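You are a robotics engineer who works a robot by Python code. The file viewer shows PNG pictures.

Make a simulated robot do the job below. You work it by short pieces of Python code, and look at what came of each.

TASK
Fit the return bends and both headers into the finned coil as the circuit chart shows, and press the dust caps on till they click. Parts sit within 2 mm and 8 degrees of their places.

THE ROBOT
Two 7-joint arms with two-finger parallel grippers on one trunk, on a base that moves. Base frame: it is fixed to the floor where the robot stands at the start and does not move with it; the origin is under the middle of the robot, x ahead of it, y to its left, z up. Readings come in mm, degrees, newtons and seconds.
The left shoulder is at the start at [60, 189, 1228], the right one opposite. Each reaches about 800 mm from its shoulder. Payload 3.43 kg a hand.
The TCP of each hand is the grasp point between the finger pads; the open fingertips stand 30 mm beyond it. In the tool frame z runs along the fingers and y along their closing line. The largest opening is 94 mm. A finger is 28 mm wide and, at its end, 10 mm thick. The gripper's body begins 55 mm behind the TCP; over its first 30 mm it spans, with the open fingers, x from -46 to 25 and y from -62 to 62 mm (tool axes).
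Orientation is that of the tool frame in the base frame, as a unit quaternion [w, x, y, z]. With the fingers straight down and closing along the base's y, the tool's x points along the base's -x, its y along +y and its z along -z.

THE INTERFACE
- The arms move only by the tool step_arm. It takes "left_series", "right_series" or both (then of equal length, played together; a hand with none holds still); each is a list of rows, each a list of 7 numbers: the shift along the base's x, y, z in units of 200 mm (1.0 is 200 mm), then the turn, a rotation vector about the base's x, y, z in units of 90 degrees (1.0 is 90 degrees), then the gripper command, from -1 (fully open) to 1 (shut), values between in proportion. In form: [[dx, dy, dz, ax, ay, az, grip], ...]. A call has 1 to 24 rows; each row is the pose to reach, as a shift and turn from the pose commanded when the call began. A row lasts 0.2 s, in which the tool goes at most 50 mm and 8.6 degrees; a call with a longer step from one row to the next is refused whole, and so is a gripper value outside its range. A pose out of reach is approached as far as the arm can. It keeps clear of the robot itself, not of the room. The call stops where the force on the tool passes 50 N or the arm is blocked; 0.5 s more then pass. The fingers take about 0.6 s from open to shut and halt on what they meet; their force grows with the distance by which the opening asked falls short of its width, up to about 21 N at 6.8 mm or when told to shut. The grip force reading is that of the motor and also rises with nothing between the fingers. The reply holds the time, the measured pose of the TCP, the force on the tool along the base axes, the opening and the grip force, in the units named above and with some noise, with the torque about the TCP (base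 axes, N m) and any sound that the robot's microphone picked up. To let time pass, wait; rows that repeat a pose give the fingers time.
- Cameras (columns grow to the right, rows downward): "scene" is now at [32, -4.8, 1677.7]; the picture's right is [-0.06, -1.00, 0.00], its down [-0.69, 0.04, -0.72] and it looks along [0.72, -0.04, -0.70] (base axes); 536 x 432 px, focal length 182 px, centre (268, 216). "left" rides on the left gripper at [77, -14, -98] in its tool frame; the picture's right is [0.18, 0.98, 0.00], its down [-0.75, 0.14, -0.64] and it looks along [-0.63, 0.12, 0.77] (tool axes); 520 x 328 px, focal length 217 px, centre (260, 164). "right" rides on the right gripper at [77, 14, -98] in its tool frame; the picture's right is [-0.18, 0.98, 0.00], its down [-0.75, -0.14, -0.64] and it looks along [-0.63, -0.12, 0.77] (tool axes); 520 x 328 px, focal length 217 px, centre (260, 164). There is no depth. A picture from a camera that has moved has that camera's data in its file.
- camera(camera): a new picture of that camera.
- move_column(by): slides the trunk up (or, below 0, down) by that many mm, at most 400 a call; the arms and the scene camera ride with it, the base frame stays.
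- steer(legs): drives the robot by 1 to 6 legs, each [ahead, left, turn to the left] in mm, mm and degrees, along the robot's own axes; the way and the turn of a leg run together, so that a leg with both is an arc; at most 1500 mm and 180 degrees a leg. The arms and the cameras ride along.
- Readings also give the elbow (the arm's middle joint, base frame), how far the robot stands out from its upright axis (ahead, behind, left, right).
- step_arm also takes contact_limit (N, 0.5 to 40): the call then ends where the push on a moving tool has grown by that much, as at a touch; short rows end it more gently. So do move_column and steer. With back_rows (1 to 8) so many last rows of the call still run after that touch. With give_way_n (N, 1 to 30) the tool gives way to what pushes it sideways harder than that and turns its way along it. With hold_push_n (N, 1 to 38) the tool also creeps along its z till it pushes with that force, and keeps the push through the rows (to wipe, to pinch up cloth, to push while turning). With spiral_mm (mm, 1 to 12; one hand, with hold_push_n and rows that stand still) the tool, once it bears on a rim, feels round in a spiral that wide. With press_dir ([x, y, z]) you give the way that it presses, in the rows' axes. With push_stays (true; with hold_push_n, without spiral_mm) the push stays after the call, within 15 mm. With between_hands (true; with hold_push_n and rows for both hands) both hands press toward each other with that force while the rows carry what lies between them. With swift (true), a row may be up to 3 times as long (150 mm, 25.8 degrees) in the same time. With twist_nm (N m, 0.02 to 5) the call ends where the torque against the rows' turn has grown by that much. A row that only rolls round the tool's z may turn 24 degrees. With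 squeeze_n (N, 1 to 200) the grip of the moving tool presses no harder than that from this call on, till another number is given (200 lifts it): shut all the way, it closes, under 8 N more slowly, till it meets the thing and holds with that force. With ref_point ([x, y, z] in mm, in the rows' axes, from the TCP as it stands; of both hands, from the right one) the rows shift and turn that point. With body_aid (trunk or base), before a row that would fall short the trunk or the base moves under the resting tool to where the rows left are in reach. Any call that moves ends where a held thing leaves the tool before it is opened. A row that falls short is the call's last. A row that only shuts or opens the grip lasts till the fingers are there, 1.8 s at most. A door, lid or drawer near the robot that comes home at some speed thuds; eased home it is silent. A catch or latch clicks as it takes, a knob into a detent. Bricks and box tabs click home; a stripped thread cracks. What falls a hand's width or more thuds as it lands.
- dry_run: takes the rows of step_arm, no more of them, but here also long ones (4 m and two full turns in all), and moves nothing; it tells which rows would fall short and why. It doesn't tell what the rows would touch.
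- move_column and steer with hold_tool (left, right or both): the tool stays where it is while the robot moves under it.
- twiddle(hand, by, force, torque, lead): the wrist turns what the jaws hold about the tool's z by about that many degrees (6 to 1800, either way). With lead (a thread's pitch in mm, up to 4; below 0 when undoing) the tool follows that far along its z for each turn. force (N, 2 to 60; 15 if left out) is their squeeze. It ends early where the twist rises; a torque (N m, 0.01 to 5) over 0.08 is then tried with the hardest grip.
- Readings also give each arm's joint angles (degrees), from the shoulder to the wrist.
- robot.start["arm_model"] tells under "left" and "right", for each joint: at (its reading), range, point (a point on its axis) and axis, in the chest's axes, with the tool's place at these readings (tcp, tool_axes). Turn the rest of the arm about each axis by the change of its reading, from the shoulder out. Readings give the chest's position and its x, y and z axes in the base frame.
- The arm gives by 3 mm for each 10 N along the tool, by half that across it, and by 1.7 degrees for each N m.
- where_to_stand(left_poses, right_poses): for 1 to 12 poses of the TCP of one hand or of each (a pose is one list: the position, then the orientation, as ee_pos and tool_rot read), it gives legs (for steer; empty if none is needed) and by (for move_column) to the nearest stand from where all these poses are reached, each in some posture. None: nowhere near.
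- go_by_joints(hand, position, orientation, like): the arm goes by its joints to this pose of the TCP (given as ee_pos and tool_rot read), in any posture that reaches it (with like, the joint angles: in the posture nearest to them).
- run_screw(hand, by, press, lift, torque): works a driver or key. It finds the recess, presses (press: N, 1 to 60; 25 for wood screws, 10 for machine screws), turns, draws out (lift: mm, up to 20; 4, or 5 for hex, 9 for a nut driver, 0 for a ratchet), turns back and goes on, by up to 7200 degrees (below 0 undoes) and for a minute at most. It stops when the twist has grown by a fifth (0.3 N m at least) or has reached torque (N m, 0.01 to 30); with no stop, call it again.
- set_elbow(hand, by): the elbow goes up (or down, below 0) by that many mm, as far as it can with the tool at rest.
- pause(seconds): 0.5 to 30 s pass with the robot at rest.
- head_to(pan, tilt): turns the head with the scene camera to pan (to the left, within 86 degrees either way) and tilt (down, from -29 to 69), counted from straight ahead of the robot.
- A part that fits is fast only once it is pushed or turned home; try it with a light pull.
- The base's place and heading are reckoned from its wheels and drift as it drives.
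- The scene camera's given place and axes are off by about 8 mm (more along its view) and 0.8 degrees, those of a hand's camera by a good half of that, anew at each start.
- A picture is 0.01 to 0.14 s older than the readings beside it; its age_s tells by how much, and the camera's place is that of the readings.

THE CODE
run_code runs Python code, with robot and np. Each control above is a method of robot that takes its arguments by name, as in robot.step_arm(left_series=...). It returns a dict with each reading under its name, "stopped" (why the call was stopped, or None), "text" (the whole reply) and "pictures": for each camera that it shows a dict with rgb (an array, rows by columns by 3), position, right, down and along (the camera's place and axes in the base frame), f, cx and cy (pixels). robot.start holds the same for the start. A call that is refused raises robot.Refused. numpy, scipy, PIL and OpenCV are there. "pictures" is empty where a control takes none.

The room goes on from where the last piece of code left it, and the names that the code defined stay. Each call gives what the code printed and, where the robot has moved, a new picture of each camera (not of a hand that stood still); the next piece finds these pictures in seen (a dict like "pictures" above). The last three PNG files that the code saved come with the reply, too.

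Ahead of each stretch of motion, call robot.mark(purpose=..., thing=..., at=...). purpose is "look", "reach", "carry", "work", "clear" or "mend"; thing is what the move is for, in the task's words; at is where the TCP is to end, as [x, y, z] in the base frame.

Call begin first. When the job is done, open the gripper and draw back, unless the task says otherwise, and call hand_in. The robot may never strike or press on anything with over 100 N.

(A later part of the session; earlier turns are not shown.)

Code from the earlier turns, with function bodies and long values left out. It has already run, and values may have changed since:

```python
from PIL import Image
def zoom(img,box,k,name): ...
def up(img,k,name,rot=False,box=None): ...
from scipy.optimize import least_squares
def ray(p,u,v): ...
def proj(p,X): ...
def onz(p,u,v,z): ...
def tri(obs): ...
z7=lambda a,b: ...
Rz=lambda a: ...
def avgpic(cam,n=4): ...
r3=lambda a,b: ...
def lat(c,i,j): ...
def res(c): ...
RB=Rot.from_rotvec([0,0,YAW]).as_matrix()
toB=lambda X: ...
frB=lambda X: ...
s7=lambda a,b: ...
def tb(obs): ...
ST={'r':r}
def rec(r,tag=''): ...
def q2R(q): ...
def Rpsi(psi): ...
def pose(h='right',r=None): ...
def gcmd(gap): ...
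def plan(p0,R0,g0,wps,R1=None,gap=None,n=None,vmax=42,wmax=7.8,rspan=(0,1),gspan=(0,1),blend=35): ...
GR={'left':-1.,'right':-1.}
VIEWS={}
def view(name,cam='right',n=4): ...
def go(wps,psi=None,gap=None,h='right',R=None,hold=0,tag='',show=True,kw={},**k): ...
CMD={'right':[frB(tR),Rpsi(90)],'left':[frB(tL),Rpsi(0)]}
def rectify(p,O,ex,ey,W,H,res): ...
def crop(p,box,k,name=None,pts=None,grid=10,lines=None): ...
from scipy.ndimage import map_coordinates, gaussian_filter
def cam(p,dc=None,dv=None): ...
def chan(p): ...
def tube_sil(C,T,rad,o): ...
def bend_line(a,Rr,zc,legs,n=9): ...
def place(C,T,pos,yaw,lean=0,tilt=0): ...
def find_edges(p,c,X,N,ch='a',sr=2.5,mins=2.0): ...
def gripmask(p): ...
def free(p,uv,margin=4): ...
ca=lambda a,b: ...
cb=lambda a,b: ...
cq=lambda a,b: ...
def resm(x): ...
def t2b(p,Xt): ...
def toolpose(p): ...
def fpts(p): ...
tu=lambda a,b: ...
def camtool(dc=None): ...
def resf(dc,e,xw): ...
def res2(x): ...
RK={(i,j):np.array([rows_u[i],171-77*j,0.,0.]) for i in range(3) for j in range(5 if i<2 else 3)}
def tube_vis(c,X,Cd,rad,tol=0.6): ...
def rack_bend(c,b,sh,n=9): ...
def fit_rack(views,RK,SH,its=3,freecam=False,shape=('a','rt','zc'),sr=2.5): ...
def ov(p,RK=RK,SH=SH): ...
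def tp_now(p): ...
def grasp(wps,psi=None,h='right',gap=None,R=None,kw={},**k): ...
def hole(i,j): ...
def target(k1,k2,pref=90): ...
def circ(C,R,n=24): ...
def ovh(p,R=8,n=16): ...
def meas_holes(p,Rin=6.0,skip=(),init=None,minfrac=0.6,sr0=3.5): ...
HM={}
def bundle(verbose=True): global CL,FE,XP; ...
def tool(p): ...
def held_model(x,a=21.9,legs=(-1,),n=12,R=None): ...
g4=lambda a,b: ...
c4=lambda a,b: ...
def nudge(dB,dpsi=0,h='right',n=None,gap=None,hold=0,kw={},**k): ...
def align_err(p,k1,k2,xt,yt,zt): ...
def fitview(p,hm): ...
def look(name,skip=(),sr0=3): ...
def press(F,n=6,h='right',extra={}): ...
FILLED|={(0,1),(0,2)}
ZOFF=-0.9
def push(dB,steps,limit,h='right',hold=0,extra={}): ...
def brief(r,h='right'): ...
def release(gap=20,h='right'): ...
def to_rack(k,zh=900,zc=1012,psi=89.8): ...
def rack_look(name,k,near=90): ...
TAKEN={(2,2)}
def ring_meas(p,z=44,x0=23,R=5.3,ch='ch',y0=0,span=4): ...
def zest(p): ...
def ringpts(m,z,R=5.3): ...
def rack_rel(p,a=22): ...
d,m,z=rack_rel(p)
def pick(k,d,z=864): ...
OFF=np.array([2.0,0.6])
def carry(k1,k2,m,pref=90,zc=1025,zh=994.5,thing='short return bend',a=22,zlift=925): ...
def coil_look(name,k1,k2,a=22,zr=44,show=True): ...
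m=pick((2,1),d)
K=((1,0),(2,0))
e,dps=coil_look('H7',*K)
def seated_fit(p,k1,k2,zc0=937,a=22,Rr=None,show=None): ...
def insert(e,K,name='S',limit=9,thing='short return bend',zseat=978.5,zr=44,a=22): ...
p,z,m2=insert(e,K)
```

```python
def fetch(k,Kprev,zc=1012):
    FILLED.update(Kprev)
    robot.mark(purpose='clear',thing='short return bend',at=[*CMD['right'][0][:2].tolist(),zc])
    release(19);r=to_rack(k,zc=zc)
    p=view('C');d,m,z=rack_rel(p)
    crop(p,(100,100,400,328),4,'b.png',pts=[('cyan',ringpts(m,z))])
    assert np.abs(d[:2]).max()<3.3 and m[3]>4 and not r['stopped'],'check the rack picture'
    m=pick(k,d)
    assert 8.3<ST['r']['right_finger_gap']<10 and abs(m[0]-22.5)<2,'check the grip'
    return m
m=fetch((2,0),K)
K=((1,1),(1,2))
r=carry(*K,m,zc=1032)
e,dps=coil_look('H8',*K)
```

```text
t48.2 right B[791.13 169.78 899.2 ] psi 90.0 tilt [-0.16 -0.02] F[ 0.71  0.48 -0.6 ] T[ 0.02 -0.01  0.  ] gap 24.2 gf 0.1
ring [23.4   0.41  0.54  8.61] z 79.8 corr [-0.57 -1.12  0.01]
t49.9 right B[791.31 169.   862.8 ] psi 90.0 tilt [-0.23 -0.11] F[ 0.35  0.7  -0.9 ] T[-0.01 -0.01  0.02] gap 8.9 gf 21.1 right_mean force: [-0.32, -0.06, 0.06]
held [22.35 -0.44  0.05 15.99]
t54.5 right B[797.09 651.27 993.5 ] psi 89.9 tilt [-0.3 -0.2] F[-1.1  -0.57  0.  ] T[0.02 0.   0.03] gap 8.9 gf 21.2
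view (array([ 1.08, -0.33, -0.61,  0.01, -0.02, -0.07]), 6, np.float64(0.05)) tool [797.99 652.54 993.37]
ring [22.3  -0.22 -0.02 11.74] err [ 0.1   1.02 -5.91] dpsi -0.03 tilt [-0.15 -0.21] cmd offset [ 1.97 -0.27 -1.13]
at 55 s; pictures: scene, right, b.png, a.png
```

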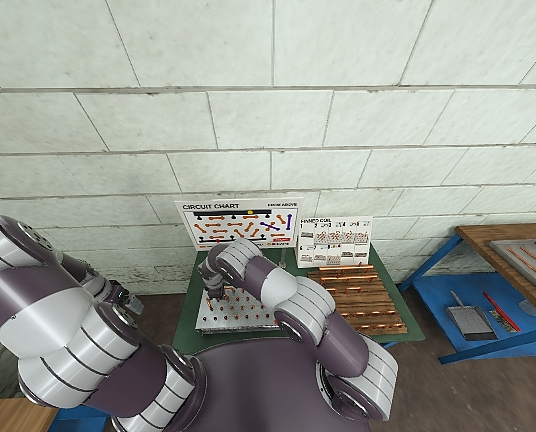

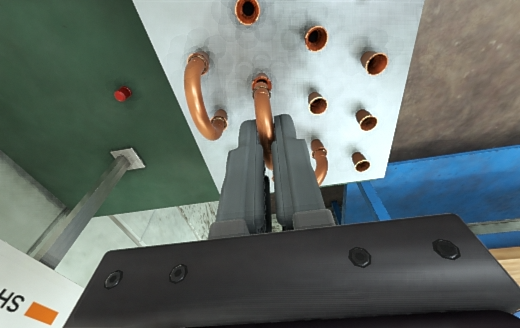

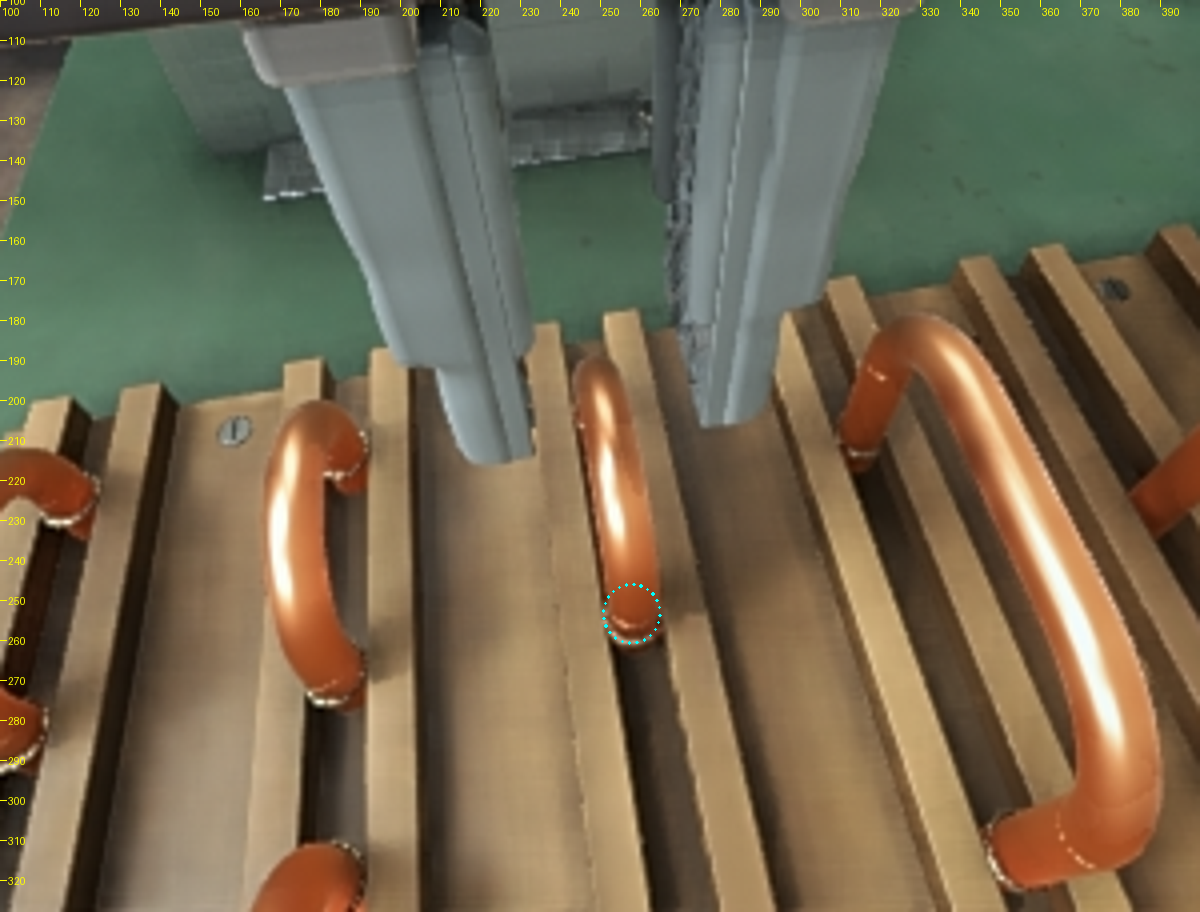

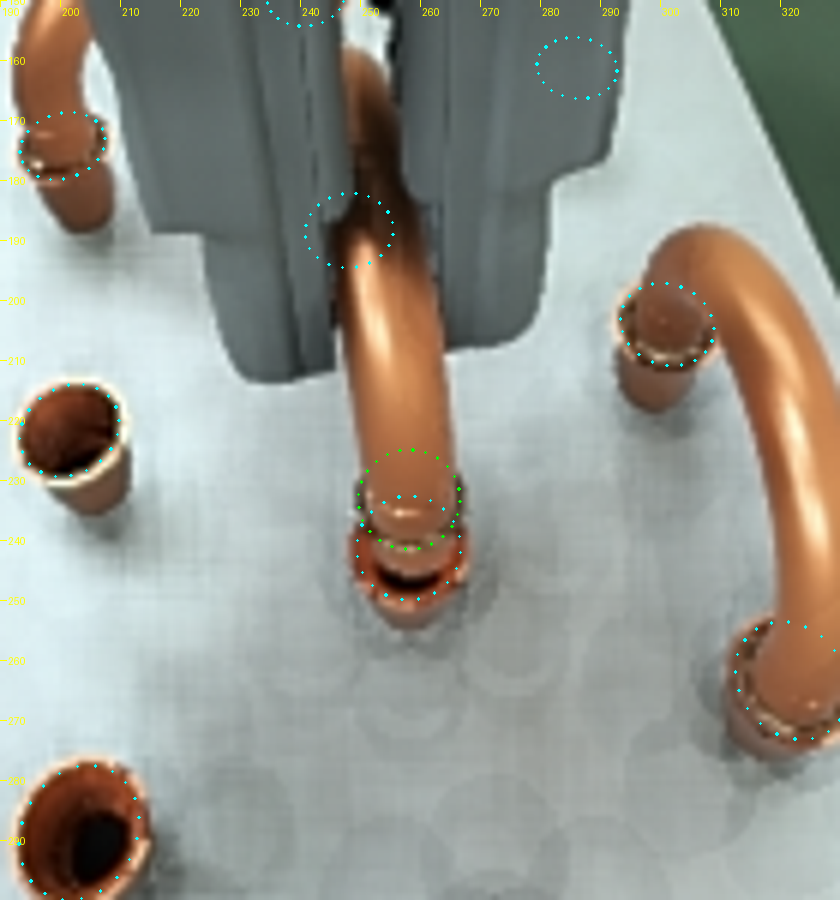

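```python
p,z,m2=insert(e,K,'S3')
crop(p,(215,145,295,265),6,'a.png')
STB=np.array([5.4,915.5])
def foot_pts(c,k,stb,n=9,half=75):
    C=hole(*k)*[1,1,0]+[0,0,stb[1]];d=c['position']-C;a0=np.arctan2(d[1],d[0])
    t=a0+np.radians(np.linspace(-half,half,n));N=np.stack([np.cos(t),np.sin(t),0*t],1)
    return C+stb[0]*N,N
def foot_obs(p,stb,skip=(),sr=2.0):
    c=cam(p);chan(p);p['nL']=-gaussian_filter(p['Lm'],0.3);out=[]
    for i in range(4):
        for j in range(9):
            k=(i,j);C=hole(*k);d=C-c['position']
            if k in skip or d@c['along']<30 or np.hypot(*d[:2])/-d[2]<0.3 or np.hypot(*d[:2])/-d[2]>1.6: continue
            X,N=foot_pts(c,k,stb);e,nn,ok,g=find_edges(p,c,X,N,'nL',sr=sr,mins=8);ok&=free(p,e,9)
            # outside must be the bare plate
            q=e+2.2*nn;ao=map_coordinates(p['ch'],[q[:,1]-.5,q[:,0]-.5],order=1,mode='nearest');ok&=ao<5
            q=e-2.0*nn;ai=map_coordinates(p['ch'],[q[:,1]-.5,q[:,0]-.5],order=1,mode='nearest');ok&=ai>5
            if ok.sum()>=5: out.append((k,ok,e[ok],nn[ok]))
    return out
for it in range(4):
    obs=[(cam(VIEWS[v]),foot_obs(VIEWS[v],STB,sr=3 if it<2 else 2)) for v in('H1','H2','H3','H7','H8','S3')]
    f=least_squares(lambda x:np.concatenate([((proj(c,foot_pts(c,k,x)[0][ok])-e_)*nn).sum(1) for c,ob in obs for k,ok,e_,nn in ob]),STB,loss='soft_l1',f_scale=.2);STB=f.x
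print(STB,np.median(np.abs(f.fun)),len(f.fun))
p=VIEWS['H7'];c=cam(p);crop(p,(280,140,520,328),6,'b.png',pts=[('cyan',proj(c,foot_pts(c,k,STB)[0][ok])) for k,ok,_,_ in foot_obs(p,STB)])
```

```text
t56.9 right B[796.23 653.12 977.2 ] psi 89.9 tilt [-0.14 -0.18] F[ 0.97 -0.18  0.2 ] T[-0.03 -0.05  0.05] gap 8.9 gf 21.1 stopped in row 9 (right hand): the force on the tool changed by as much as was asked; the commanded pose now lies on the row's line, as far along as t
view (array([ 2.08, -0.  , -0.14,  0.02, -0.  ,  0.03]), 6, np.float64(0.07)) tool [797.87 653.87 977.75]
seat z 977.75 ring [22.15  0.21  0.1  16.77] err [ 0.58 -0.45  9.71]
[  4.67 915.42] 0.11887990880234459 469
at 57 s; pictures: scene, right, a.png, b.png
```

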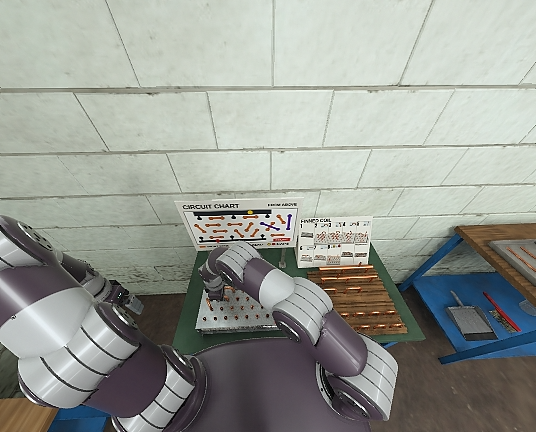

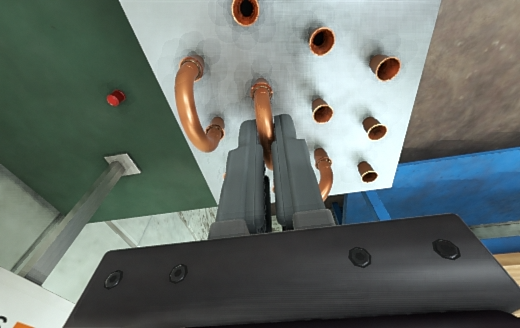

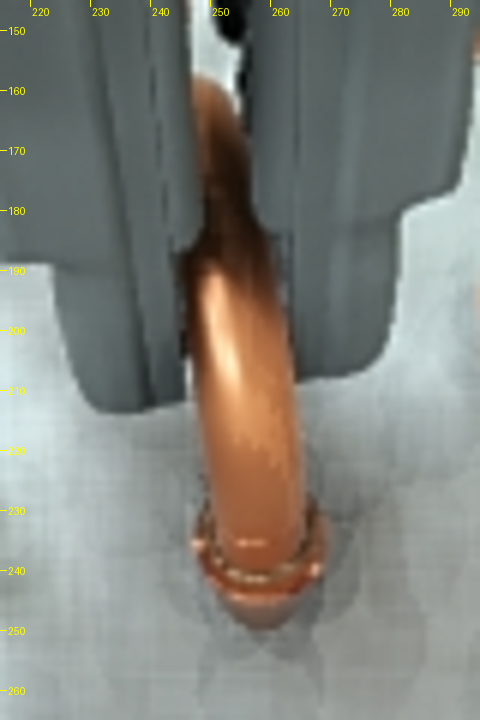

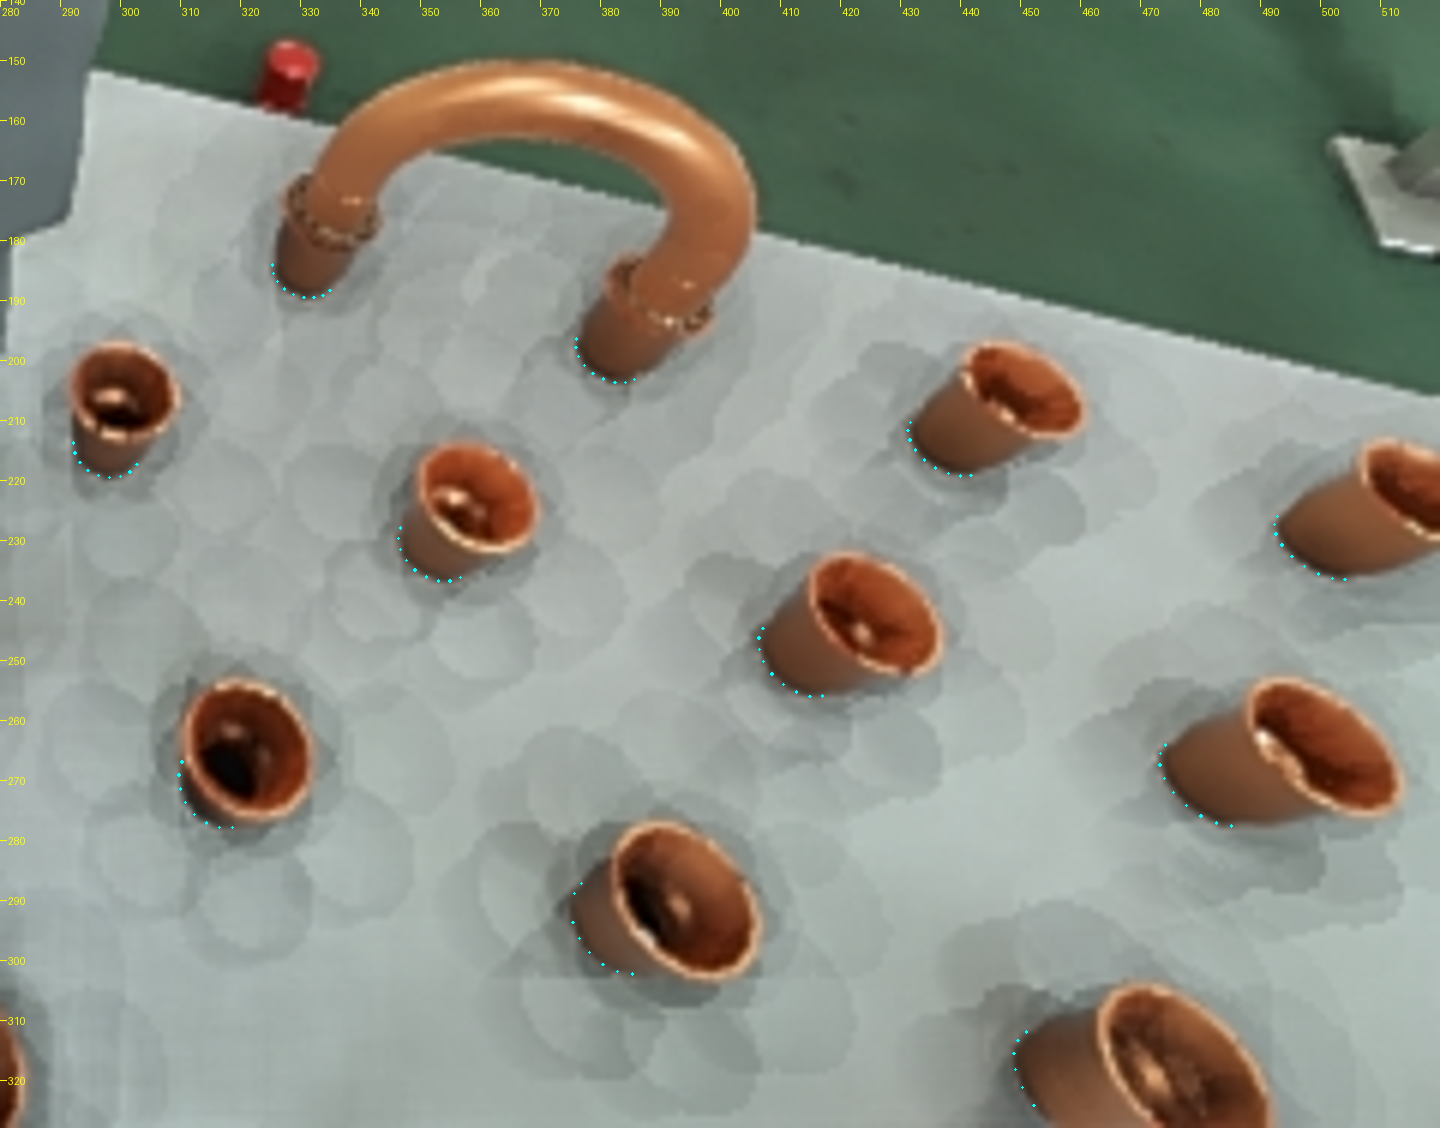

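```python
def fitview2(p,hm,skip=()):
    ks=list(hm);d=np.zeros(6)
    for it in range(3):
        p['dv']=d
        fo=foot_obs(p,STB,skip,sr=3.0 if (it==0 and len(ks)<3) else 1.75) if (it>0 or len(ks)<3) else []
        X=np.array([hole(*k) for k in ks]).reshape(-1,3);U=np.array([hm[k][0] for k in ks]).reshape(-1,2)
        def rs(d):
            c=cam(p,None,d)
            return np.concatenate([((proj(c,X)-U)/0.15).ravel()]+[((proj(c,foot_pts(c,k,STB)[0][ok])-e)*nn).sum(1)/0.4 for k,ok,e,nn in fo]+[d/[1.2,1.2,1.2,.08,.08,.1]])
        f=least_squares(rs,d,loss='soft_l1');d=f.x
        if len(ks): 
            res=np.linalg.norm(proj(cam(p,None,d),X)-U,axis=1);ks=[k for k,x in zip(ks,res) if x<0.7]
    p['dv']=d;return d.round(2),len(ks),len(fo),round(float(np.median(np.abs(f.fun))),2)
def look(name,skip=(),sr0=3):
    p=view(name);hm=meas_holes(p,skip=set(skip)|FILLED,sr0=sr0,minfrac=0.8);HM[name]=hm
    print('view',*fitview2(p,hm,skip),'tool',tool(p)[0]);return p
for v in('H7','H8'):
    a=VIEWS[v]['dv'].copy();print(a,fitview2(VIEWS[v],{}),fitview2(VIEWS[v],HM[v]))
OFF=np.array([1.9,-0.1])
m=fetch((1,0),K)
K=((2,1),(2,2))
r=carry(*K,m,zc=1032)
e,dps=coil_look('H9',*K)
```

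```text
[ 0.8  -0.54 -1.16 -0.1  -0.02 -0.02] (array([ 0.92, -0.94, -1.  ,  0.  ,  0.02,  0.01]), 0, 12, 0.29) (array([ 0.89, -0.68, -1.1 , -0.07,  0.01, -0.01]), 9, 12, 0.31)
[ 1.08 -0.33 -0.61  0.01 -0.02 -0.07] (array([ 1.06, -0.1 , -0.62, -0.02, -0.02, -0.03]), 0, 7, 0.21) (array([ 1.06, -0.33, -0.62,  0.03, -0.02, -0.06]), 6, 7, 0.29)
t61.8 right B[737.11 169.46 900.2 ] psi 89.7 tilt [-0.09  0.07] F[0.29 0.07 0.9 ] T[-0.    0.01  0.  ] gap 23.7 gf 0.0
ring [23.2   0.43  0.2  10.63] z 80.1 corr [-0.49 -0.72  0.  ]
t63.3 right B[736.24 169.66 863.7 ] psi 89.9 tilt [-0.16 -0.02] F[ 0.51  0.02 -0.2 ] T[ 0.02  0.03 -0.01] gap 8.9 gf 20.7 right_mean force: [-0.01, 0.01, 0.51]
held [23.05 -0.26  0.08 14.56]
t67.6 right B[758.57 633.08 992.3 ] psi 89.7 tilt [-0.14 -0.18] F[-1.24 -0.81  0.2 ] T[ 0.01 -0.04  0.02] gap 8.9 gf 21.0
view [ 0.05 -0.16  0.72  0.05  0.01 -0.06] 6 8 0.26 tool [759.36 633.18 993.57]
ring [23.05 -0.05 -0.12 10.28] err [ 0.59 -0.8  -6.1 ] dpsi 0.03 tilt [-0.06 -0.1 ] cmd offset [ 1.39  0.8  -0.93]
at 68 s; pictures: scene, right, b.png, a.png
```

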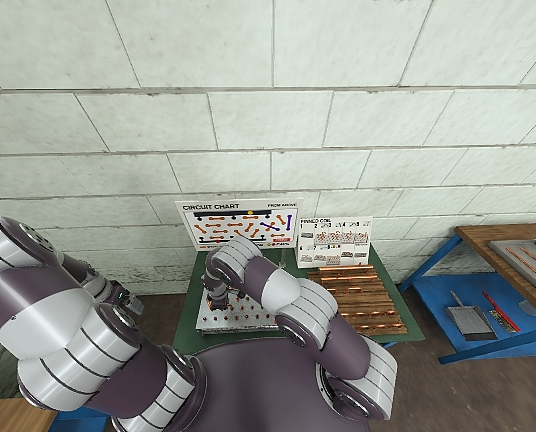

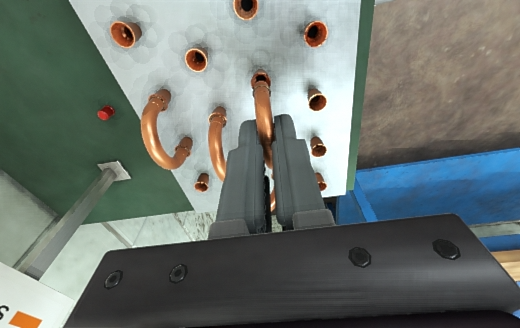

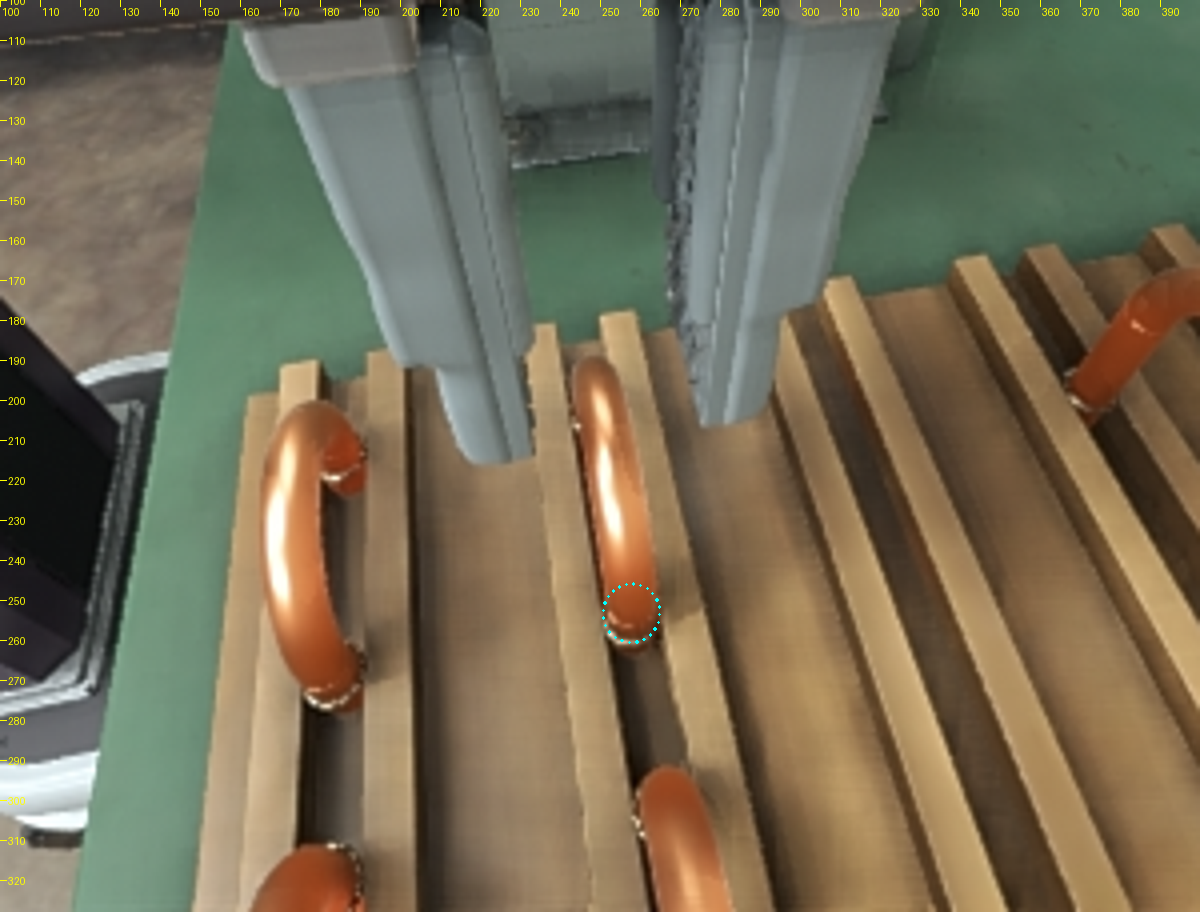

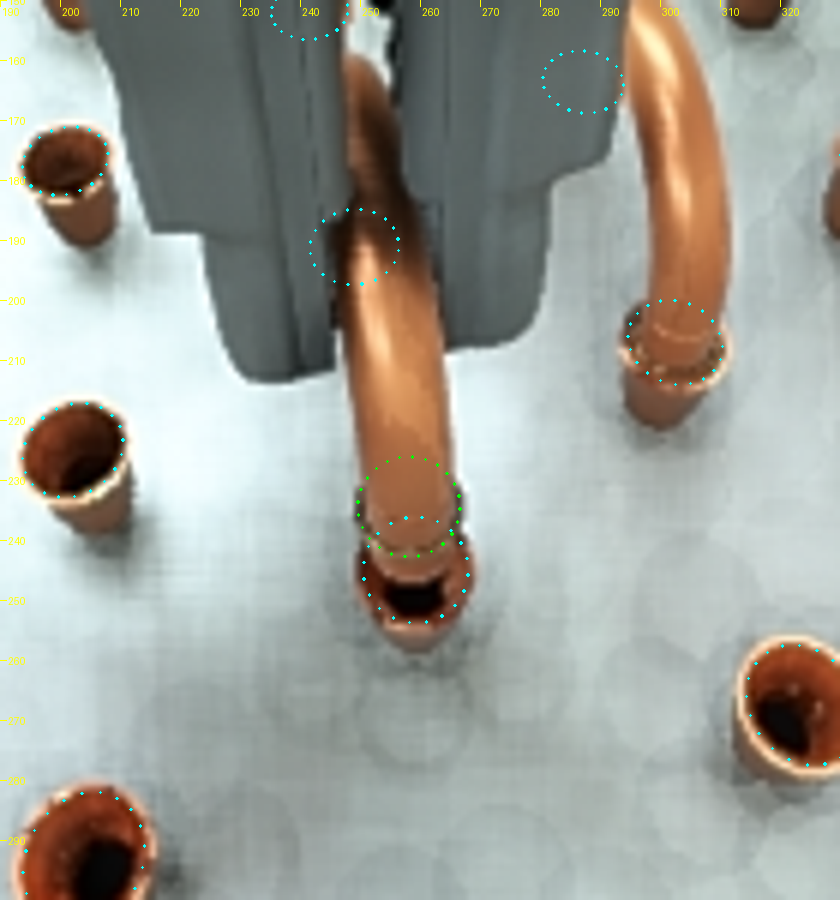

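```python
SEAT={}
def montage(ims,name='a.png'):
    W=sum(i.width for i in ims);H=max(i.height for i in ims);im=Image.new('RGB',(W,H));x=0
    for i in ims: im.paste(i,(x,0));x+=i.width
    im.save(name)
def fetch(k,Kprev,zc=1012):
    FILLED.update(Kprev)
    robot.mark(purpose='clear',thing='short return bend',at=[*CMD['right'][0][:2].tolist(),zc])
    release(19);r=to_rack(k,zc=zc)
    p=view('C');d,m,z=rack_rel(p)
    IM.append(crop(p,(215,160,295,290),4,pts=[('cyan',ringpts(m,z))],grid=0));montage(IM)
    assert np.abs(d[:2]).max()<3.3 and m[3]>4 and not r['stopped'],'check the rack picture'
    m=pick(k,d)
    assert 8.3<ST['r']['right_finger_gap']<10 and abs(m[0]-22.5)<2,'check the grip'
    return m
def cycle(e,Kcur,knext,Knext,pref=90,name=None):
    global IM;IM=[]
    assert np.abs(e[:2]).max()<3
    p,z,m=insert(e,Kcur,'S%d%d'%Kcur[0]);SEAT[Kcur]=z
    IM.append(crop(p,(215,140,295,270),4,grid=0));montage(IM)
    assert 976.3<z<980.2,'check the depth'
    m=fetch(knext,Kcur)
    r=carry(*Knext,m,zc=1034,pref=pref)
    name='H%d%d'%Knext[0];e,dps=coil_look(name,*Knext,show=False);p=VIEWS[name]
    IM.append(crop(p,(190,150,330,280),4,pts=ovh(p,6.0,20)+[('lime',ringpts(ring_meas(p,44,22.5),44))],grid=0));montage(IM)
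    return e,Knext
OFF=np.array([1.6,0.3])
e,K=cycle(e,K,(1,1),((3,1),(3,2)))
```

```text
t69.8 right B[758.53 631.11 976.9 ] psi 89.7 tilt [-0.14 -0.18] F[ 0.24 -0.15  0.9 ] T[ 0.02 -0.01 -0.02] gap 8.9 gf 21.3 stopped in row 8 (right hand): the force on the tool changed by as much as was asked; the commanded pose now lies on the row's line, as far along as t
view [ 0.2   1.68 -0.29 -0.01  0.02 -0.07] 6 9 0.34 tool [760.06 632.54 978.44]
seat z 978.44 ring [23.05 -0.11 -0.03 11.97] err [-0.08 -0.16  9.02]
t74.8 right B[735.51  94.72 900.9 ] psi 89.7 tilt [-0.11  0.23] F[ 0.09 -0.39 -0.1 ] T[ 0.01 -0.02  0.  ] gap 24.0 gf 0.0
ring [24.15 -0.6   0.67 10.69] z 80.6 corr [ 0.49 -1.63 -0.  ]
t76.6 right B[737.33  92.28 864.8 ] psi 89.7 tilt [-0.09  0.07] F[ 0.8  -0.32  0.4 ] T[ 0.   -0.01 -0.01] gap 8.9 gf 21.1 right_mean force: [-0.04, -0.26, -0.26]
held [22.8   0.34  0.   15.83]
t81.4 right B[719.84 654.32 995.7 ] psi 89.7 tilt [-0.09  0.07] F[-0.29  0.34 -0.5 ] T[-0.01 -0.03 -0.01] gap 8.9 gf 20.9
view [ 1.2   1.53  0.38  0.03 -0.   -0.06] 2 9 0.32 tool [721.52 654.95 995.47]
ring [22.85  0.52 -0.28  4.57] err [ 1.08 -0.62 -8.01] dpsi 0.02 tilt [-0.13 -0.06] cmd offset [1.06 1.02 0.97]
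at 81 s; pictures: scene, right, a.png
```

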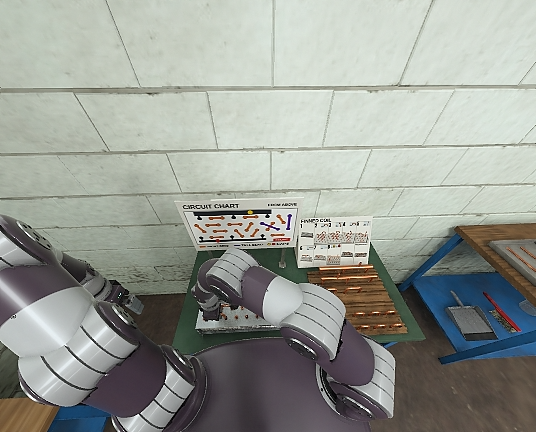

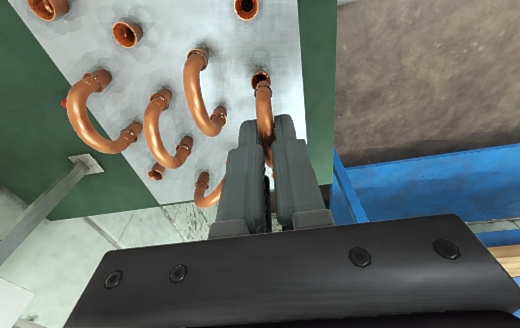

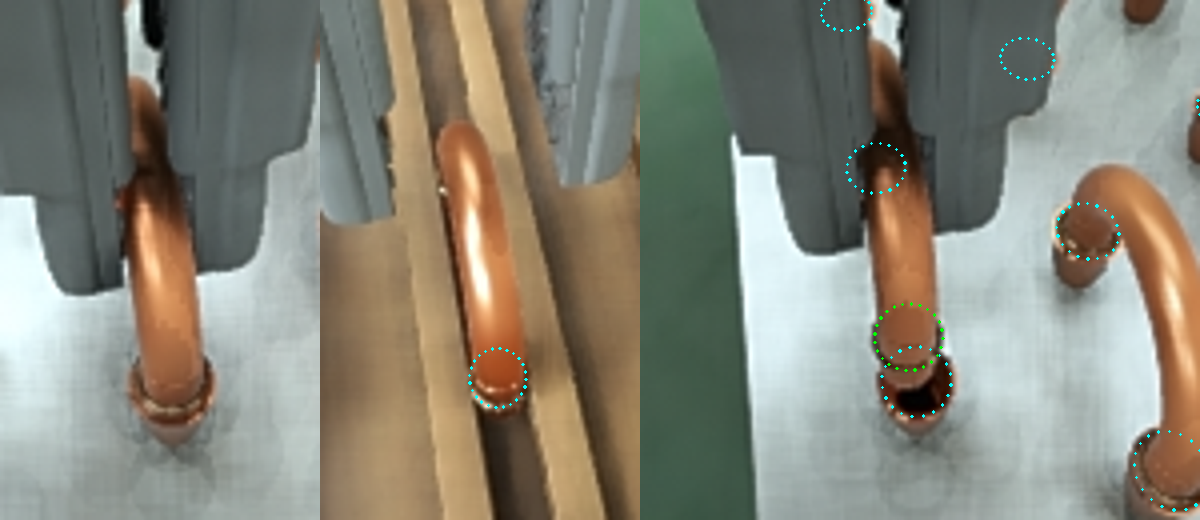

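```python
def syncz(p):
    CMD['right'][0][2]=tool(p)[0][2]-ZOFF
syncz(VIEWS['H31'])
def cycle(e,Kcur,knext,Knext,pref=90,zseat=978.5):
    global IM;IM=[]
    assert np.abs(e[:2]).max()<3
    p,z,m=insert(e,Kcur,'S%d%d'%Kcur[0],zseat=zseat);SEAT[Kcur]=z
    CMD['right'][0][2]=z-ZOFF-0.3
    IM.append(crop(p,(215,140,295,270),4,grid=0));montage(IM)
    assert abs(z-zseat)<1.8,'check the depth'
    m=fetch(knext,Kcur)
    r=carry(*Knext,m,zc=1034,pref=pref)
    name='H%d%d'%Knext[0];e,dps=coil_look(name,*Knext,show=False);p=VIEWS[name];syncz(p)
    IM.append(crop(p,(190,150,330,280),4,pts=ovh(p,6.0,20)+[('lime',ringpts(ring_meas(p,44,22.5),44))],grid=0));montage(IM)
    return e,Knext
e,K=cycle(e,K,(1,2),((0,4),(0,5)),zseat=980)
```

```text
t83.7 right B[724.03 653.99 980.1 ] psi 89.9 tilt [-0.23 -0.11] F[-1.66  0.94 -0.2 ] T[0.02 0.06 0.01] gap 8.9 gf 20.8 stopped in row 9 (right hand): the force on the tool changed by as much as was asked; the commanded pose now lies on the row's line, as far along as t
view [ 0.43  0.43 -0.69  0.04  0.01 -0.08] 2 8 0.26 tool [723.19 653.55 979.9 ]
seat z 979.9 ring [22.8   0.45 -0.2   7.75] err [-0.6   0.72  7.56]
t89.6 right B[737.77  17.62 899.9 ] psi 89.7 tilt [-0.28 -0.36] F[-0.51 -0.02 -0.9 ] T[-0.01 -0.01 -0.02] gap 23.8 gf 0.1
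ring [22.    1.45  0.03 10.8 ] z 80.5 corr [-1.61  0.22  0.  ]
t91.2 right B[734.4  20.1 863.6] psi 89.7 tilt [-0.37 -0.29] F[ 0.48 -0.71  0.2 ] T[ 0.   -0.02 -0.01] gap 8.9 gf 21.1 right_mean force: [0.07, 0.15, 0.22]
held [23.1  -0.15  0.62 13.11]
t95.6 right B[834.31 499.67 994.1 ] psi 89.7 tilt [-0.23 -0.11] F[ 1.14  0.38 -0.6 ] T[0.02 0.   0.  ] gap 8.9 gf 21.0
view [ 0.53  0.35 -0.4  -0.03 -0.01 -0.21] 9 12 0.32 tool [835.48 500.15 993.92]
ring [23.15 -0.35 -0.18 12.94] err [-0.16 -0.1  -6.46] dpsi 0.02 tilt [-0.18 -0.1 ] cmd offset [ 1.63  0.55 -0.58]
at 96 s; pictures: scene, right, a.png
```

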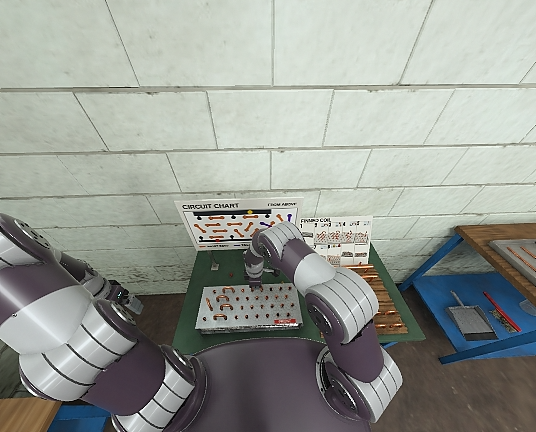

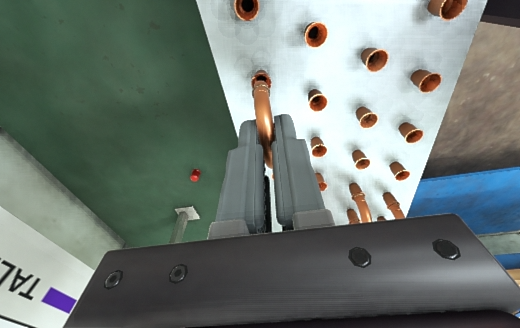

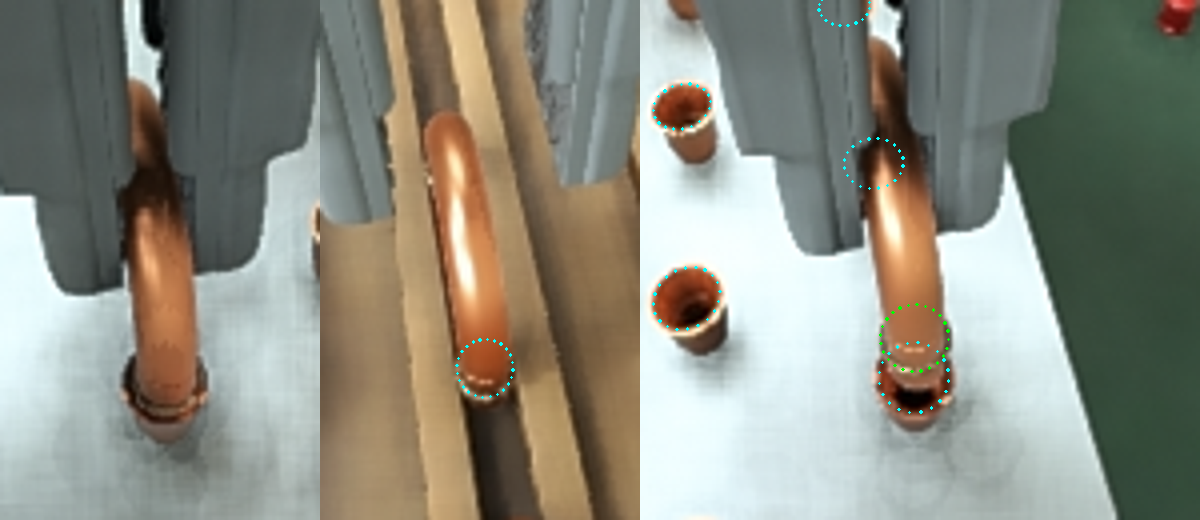

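```python
RK[(1,3)][:2]=[735.2,-58.3];RK[(1,4)][:2]=[734.9,-134.6];RK[(0,3)][:2]=[680.2,-58.3];RK[(0,4)][:2]=[679.9,-134.6]
OFF=np.array([1.5,0.5])
e,K=cycle(e,K,(1,3),((1,3),(1,4)),zseat=978.8)
```

```text
t97.8 right B[835.99 500.8  978.3 ] psi 89.7 tilt [-0.23 -0.11] F[ 0.24 -0.15 -0.3 ] T[0.02 0.04 0.02] gap 8.9 gf 21.0 stopped in row 9 (right hand): the force on the tool changed by as much as was asked; the commanded pose now lies on the row's line, as far along as t
view [ 0.62 -0.56 -0.85 -0.03 -0.04 -0.04] 9 10 0.27 tool [836.06 500.05 978.35]
seat z 978.35 ring [23.2   0.01 -0.11 15.66] err [-0.38  0.06  9.11]
t103.0 right B[735.76 -57.53 899.  ] psi 89.7 tilt [-0.21 -0.27] F[-0.34  0.12  0.6 ] T[-0.01 -0.01  0.01] gap 23.9 gf 0.0
ring [21.8   0.65  0.32 12.7 ] z 79.7 corr [-0.77  0.49 -0.  ]
t104.6 right B[736.12 -58.16 862.5 ] psi 89.7 tilt [-0.3 -0.2] F[-0.34  0.12  0.1 ] T[ 0.04 -0.   -0.02] gap 8.6 gf 20.7 right_mean force: [-0.18, -0.16, -0.02]
held [22.35 -0.06  0.75 15.9 ]
t109.7 right B[796.53 565.37 992.8 ] psi 89.7 tilt [-0.07 -0.09] F[ 0.24 -0.15  0.5 ] T[-0.01 -0.01  0.  ] gap 8.7 gf 21.6
view [ 0.68  0.07 -0.39  0.   -0.02 -0.1 ] 5 9 0.28 tool [798.07 565.13 993.28]
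ring [22.35 -0.12 -0.11 11.18] err [-0.41  0.39 -5.82] dpsi 0.05 tilt [-0.06 -0.16] cmd offset [ 1.87  0.26 -1.22]
at 110 s; pictures: scene, right, a.png
```

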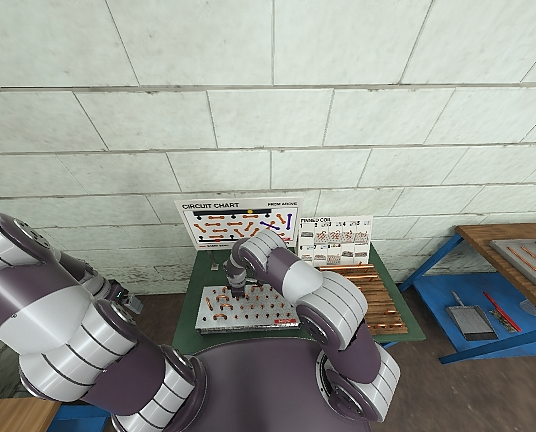

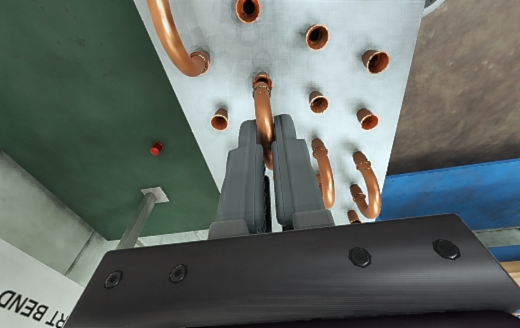

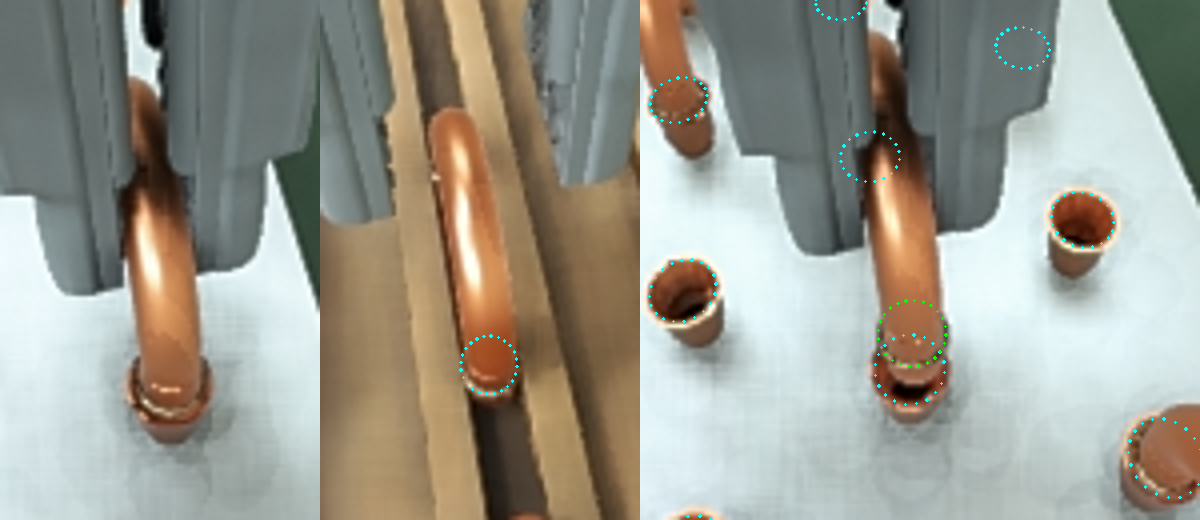

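```python
e,K=cycle(e,K,(1,4),((2,3),(3,4)),zseat=978)
```

```text
t112.0 right B[796.82 565.85 977.3 ] psi 89.7 tilt [-0.07 -0.09] F[-0.88 -0.21  0.7 ] T[-0.01 -0.01  0.02] gap 8.7 gf 20.6 stopped in row 9 (right hand): the force on the tool changed by as much as was asked; the commanded pose now lies on the row's line, as far along as t
view [ 1.13  0.43 -0.64  0.03 -0.03 -0.04] 5 9 0.29 tool [797.51 565.83 977.51]
seat z 977.51 ring [22.35  0.1  -0.1  14.99] err [ 0.41 -0.23  9.96]
t118.0 right B[ 734.16 -135.25  900.6 ] psi 89.6 tilt [-0.16 -0.02] F[ 0.82 -0.42  0.5 ] T[-0.01 -0.02 -0.01] gap 23.9 gf 0.1
ring [22.3  -0.06  0.22 11.06] z 80.2 corr [ 0.03  0.16 -0.  ]
t119.8 right B[ 734.72 -134.6   864.8 ] psi 89.6 tilt [-0.23 -0.11] F[ 0.75  0.28 -0.1 ] T[-0.01 -0.03  0.  ] gap 9.0 gf 21.0 right_mean force: [-0.15, -0.31, 0.08]
held [22.75 -0.15 -0.07 14.35]
t125.5 right B[739.67 555.01 994.1 ] psi 29.7 tilt [-0.11 -0.04] F[-0.02  0.1  -0.6 ] T[-0.03  0.01  0.03] gap 9.1 gf 20.7
view [ 0.8  -0.1   0.51 -0.    0.02  0.02] 13 24 0.26 tool [740.43 555.34 994.83]
ring [22.65  0.06 -0.13  8.43] err [ 0.4  -0.43 -7.37] dpsi 0.04 tilt [-0.1  -0.12] cmd offset [1.16 0.91 0.33]
at 125 s; pictures: scene, right, a.png
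```

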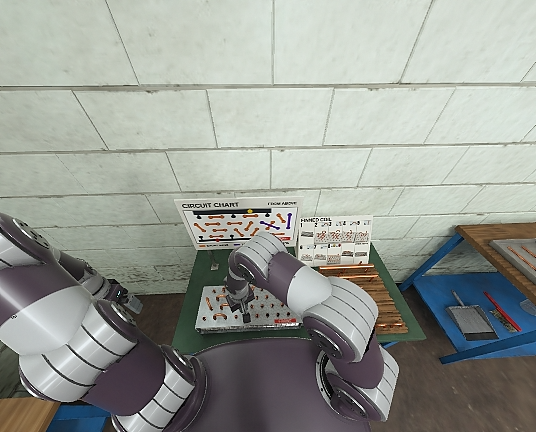

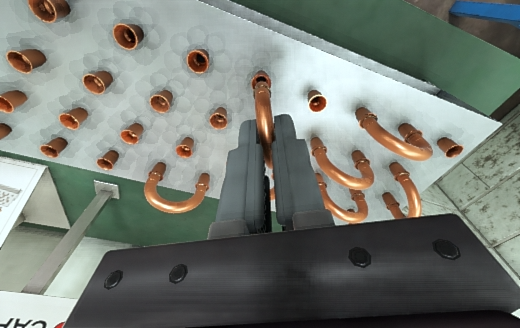

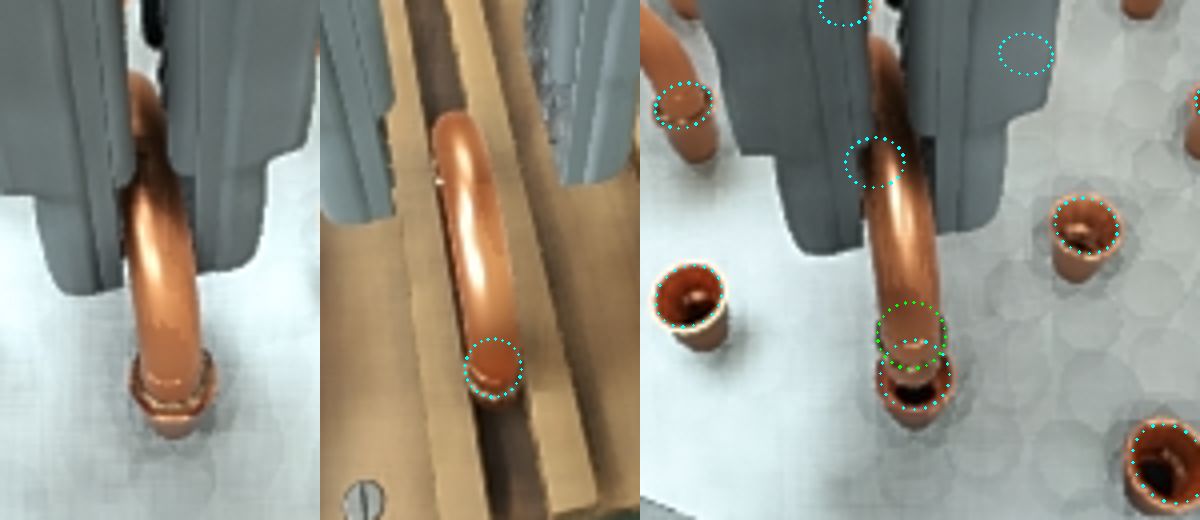

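```python
def go(wps,psi=None,gap=None,h='right',R=None,hold=0,tag='',show=True,kw={},**k):
    p0,R0=CMD[h]
    R1=R if R is not None else (Rpsi(psi) if psi is not None else R0)
    rows=plan(p0,R0,GR[h],wps,R1,gap,**k);rows+= [rows[-1]]*hold
    if len(rows)>5:
        t=robot.dry_run(**{h+'_series':rows})['text'];assert 'every row is in reach' in t,t
    r=rec(robot.step_arm(**{h+'_series':rows},**kw),tag)
    GR[h]=rows[-1][6]
    CMD[h]=[frB(np.array(wps[-1],float)),R1] if not r['stopped'] else list(pose(h))
    if show: brief(r,h)
    return r
e,K=cycle(e,K,(0,4),((1,5),(2,4)),zseat=979.3)
```

```text
t127.4 right B[739.28 554.09 979.9 ] psi 29.6 tilt [-0.17 -0.19] F[-0.86  1.03 -0.7 ] T[0.04 0.07 0.01] gap 9.1 gf 21.2 stopped in row 7 (right hand): the force on the tool changed by as much as was asked; the commanded pose now lies on the row's line, as far along as t
view [ 1.03  0.03  0.78 -0.02  0.09  0.01] 12 22 0.3 tool [740.8  554.43 979.24]
seat z 979.24 ring [22.7   0.16  0.32  9.66] err [0.26 0.4  8.23]
t132.6 right B[ 678.72 -137.35  899.9 ] psi 89.7 tilt [0.07 0.09] F[0.49 0.12 0.  ] T[0.02 0.01 0.01] gap 23.7 gf 0.0
ring [20.8  -0.17  0.32  9.44] z 80.3 corr [0.2  1.66 0.  ]
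t134.9 right B[ 680.44 -132.52  863.5 ] psi 89.7 tilt [0. 0.] F[-0.19  0.37  2.8 ] T[-0.01  0.01  0.  ] gap 9.1 gf 21.2 right_mean force: [-0.21, 0.0, 0.25]
held [23.05 -0.05 -0.09 13.84]
t140.2 right B[776.71 510.83 995.  ] psi 149.6 tilt [ 0.1  -0.13] F[-0.75 -0.28 -1.3 ] T[-0.02 -0.06  0.01] gap 9.1 gf 21.1
view [ 1.02 -1.26 -0.3  -0.01 -0.04  0.07] 8 14 0.33 tool [777.57 511.49 994.53]
ring [23.    0.15 -0.27 10.08] err [ 0.28 -0.32 -7.07] dpsi 0.23 tilt [ 0.17 -0.22] cmd offset [1.18 1.16 0.03]
at 140 s; pictures: scene, right, a.png
```

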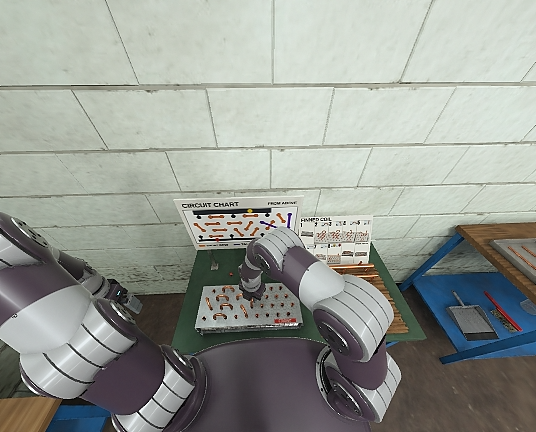

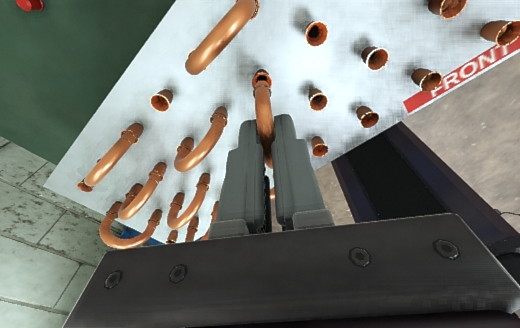

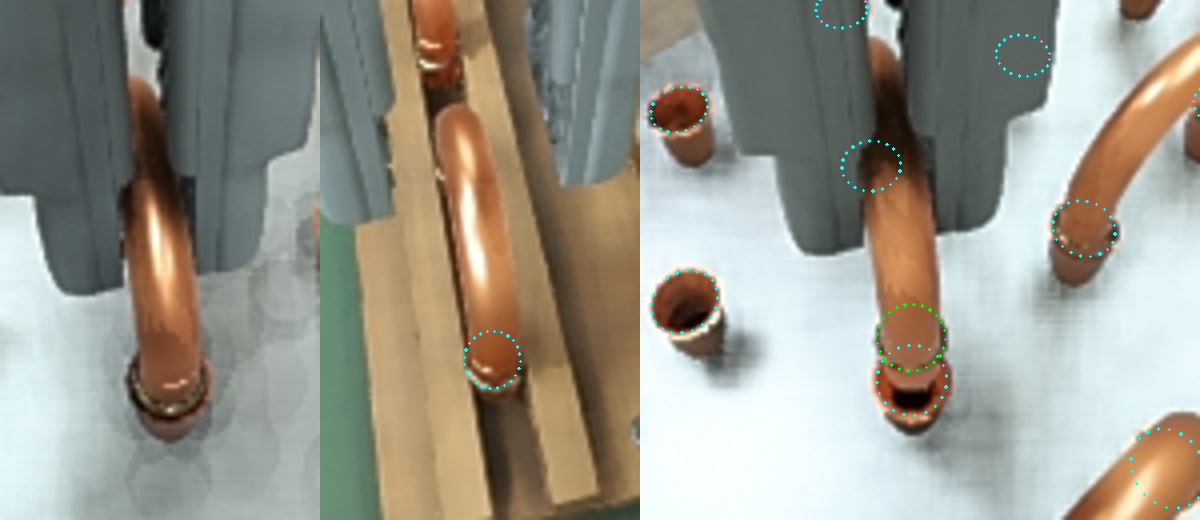

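```python
OFF=np.array([1.1,0.9])
e,K=cycle(e,K,(0,3),((2,5),(3,5)),zseat=979)
```

```text
t142.4 right B[778.03 512.18 977.6 ] psi 149.6 tilt [ 0.1  -0.13] F[ 1.33 -0.4  -1.  ] T[ 0.03 -0.03  0.02] gap 9.1 gf 20.7 stopped in row 8 (right hand): the force on the tool changed by as much as was asked; the commanded pose now lies on the row's line, as far along as t
view [-0.16  0.56  0.16 -0.06 -0.02 -0.01] 7 15 0.31 tool [778.46 511.31 979.1 ]
seat z 979.1 ring [22.95  0.44  0.01 10.63] err [-0.41  0.08  8.36]
t147.8 right B[681.13 -57.89 897.9 ] psi 89.7 tilt [-0.14 -0.18] F[ 0.03  0.32 -0.3 ] T[ 0.02 -0.01  0.02] gap 23.9 gf 0.1
ring [22.15  0.62 -0.04 11.48] z 79.4 corr [-0.71  0.17  0.  ]
t149.5 right B[680.57 -58.54 863.3 ] psi 89.7 tilt [-0.14 -0.18] F[-0.03 -0.32  0.  ] T[-0.01  0.01 -0.01] gap 8.9 gf 21.1 right_mean force: [0.0, -0.08, 0.15]
held [22.55 -0.75  0.11 14.26]
t154.4 right B[738.6  487.49 993.3 ] psi 149.6 tilt [-0.02 -0.11] F[-0.58  0.27 -0.7 ] T[-0.03  0.01  0.01] gap 8.9 gf 20.2
view [ 0.88  1.14  0.84  0.01 -0.02  0.04] 5 15 0.39 tool [739.94 487.97 993.04]
ring [26.4  -0.37 -0.08  8.73] err [-3.35  2.73 -5.59] dpsi 0.05 tilt [ 0.02 -0.32] cmd offset [ 1.04  0.3  -1.46]
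at 154 s; pictures: scene, right, a.png
```

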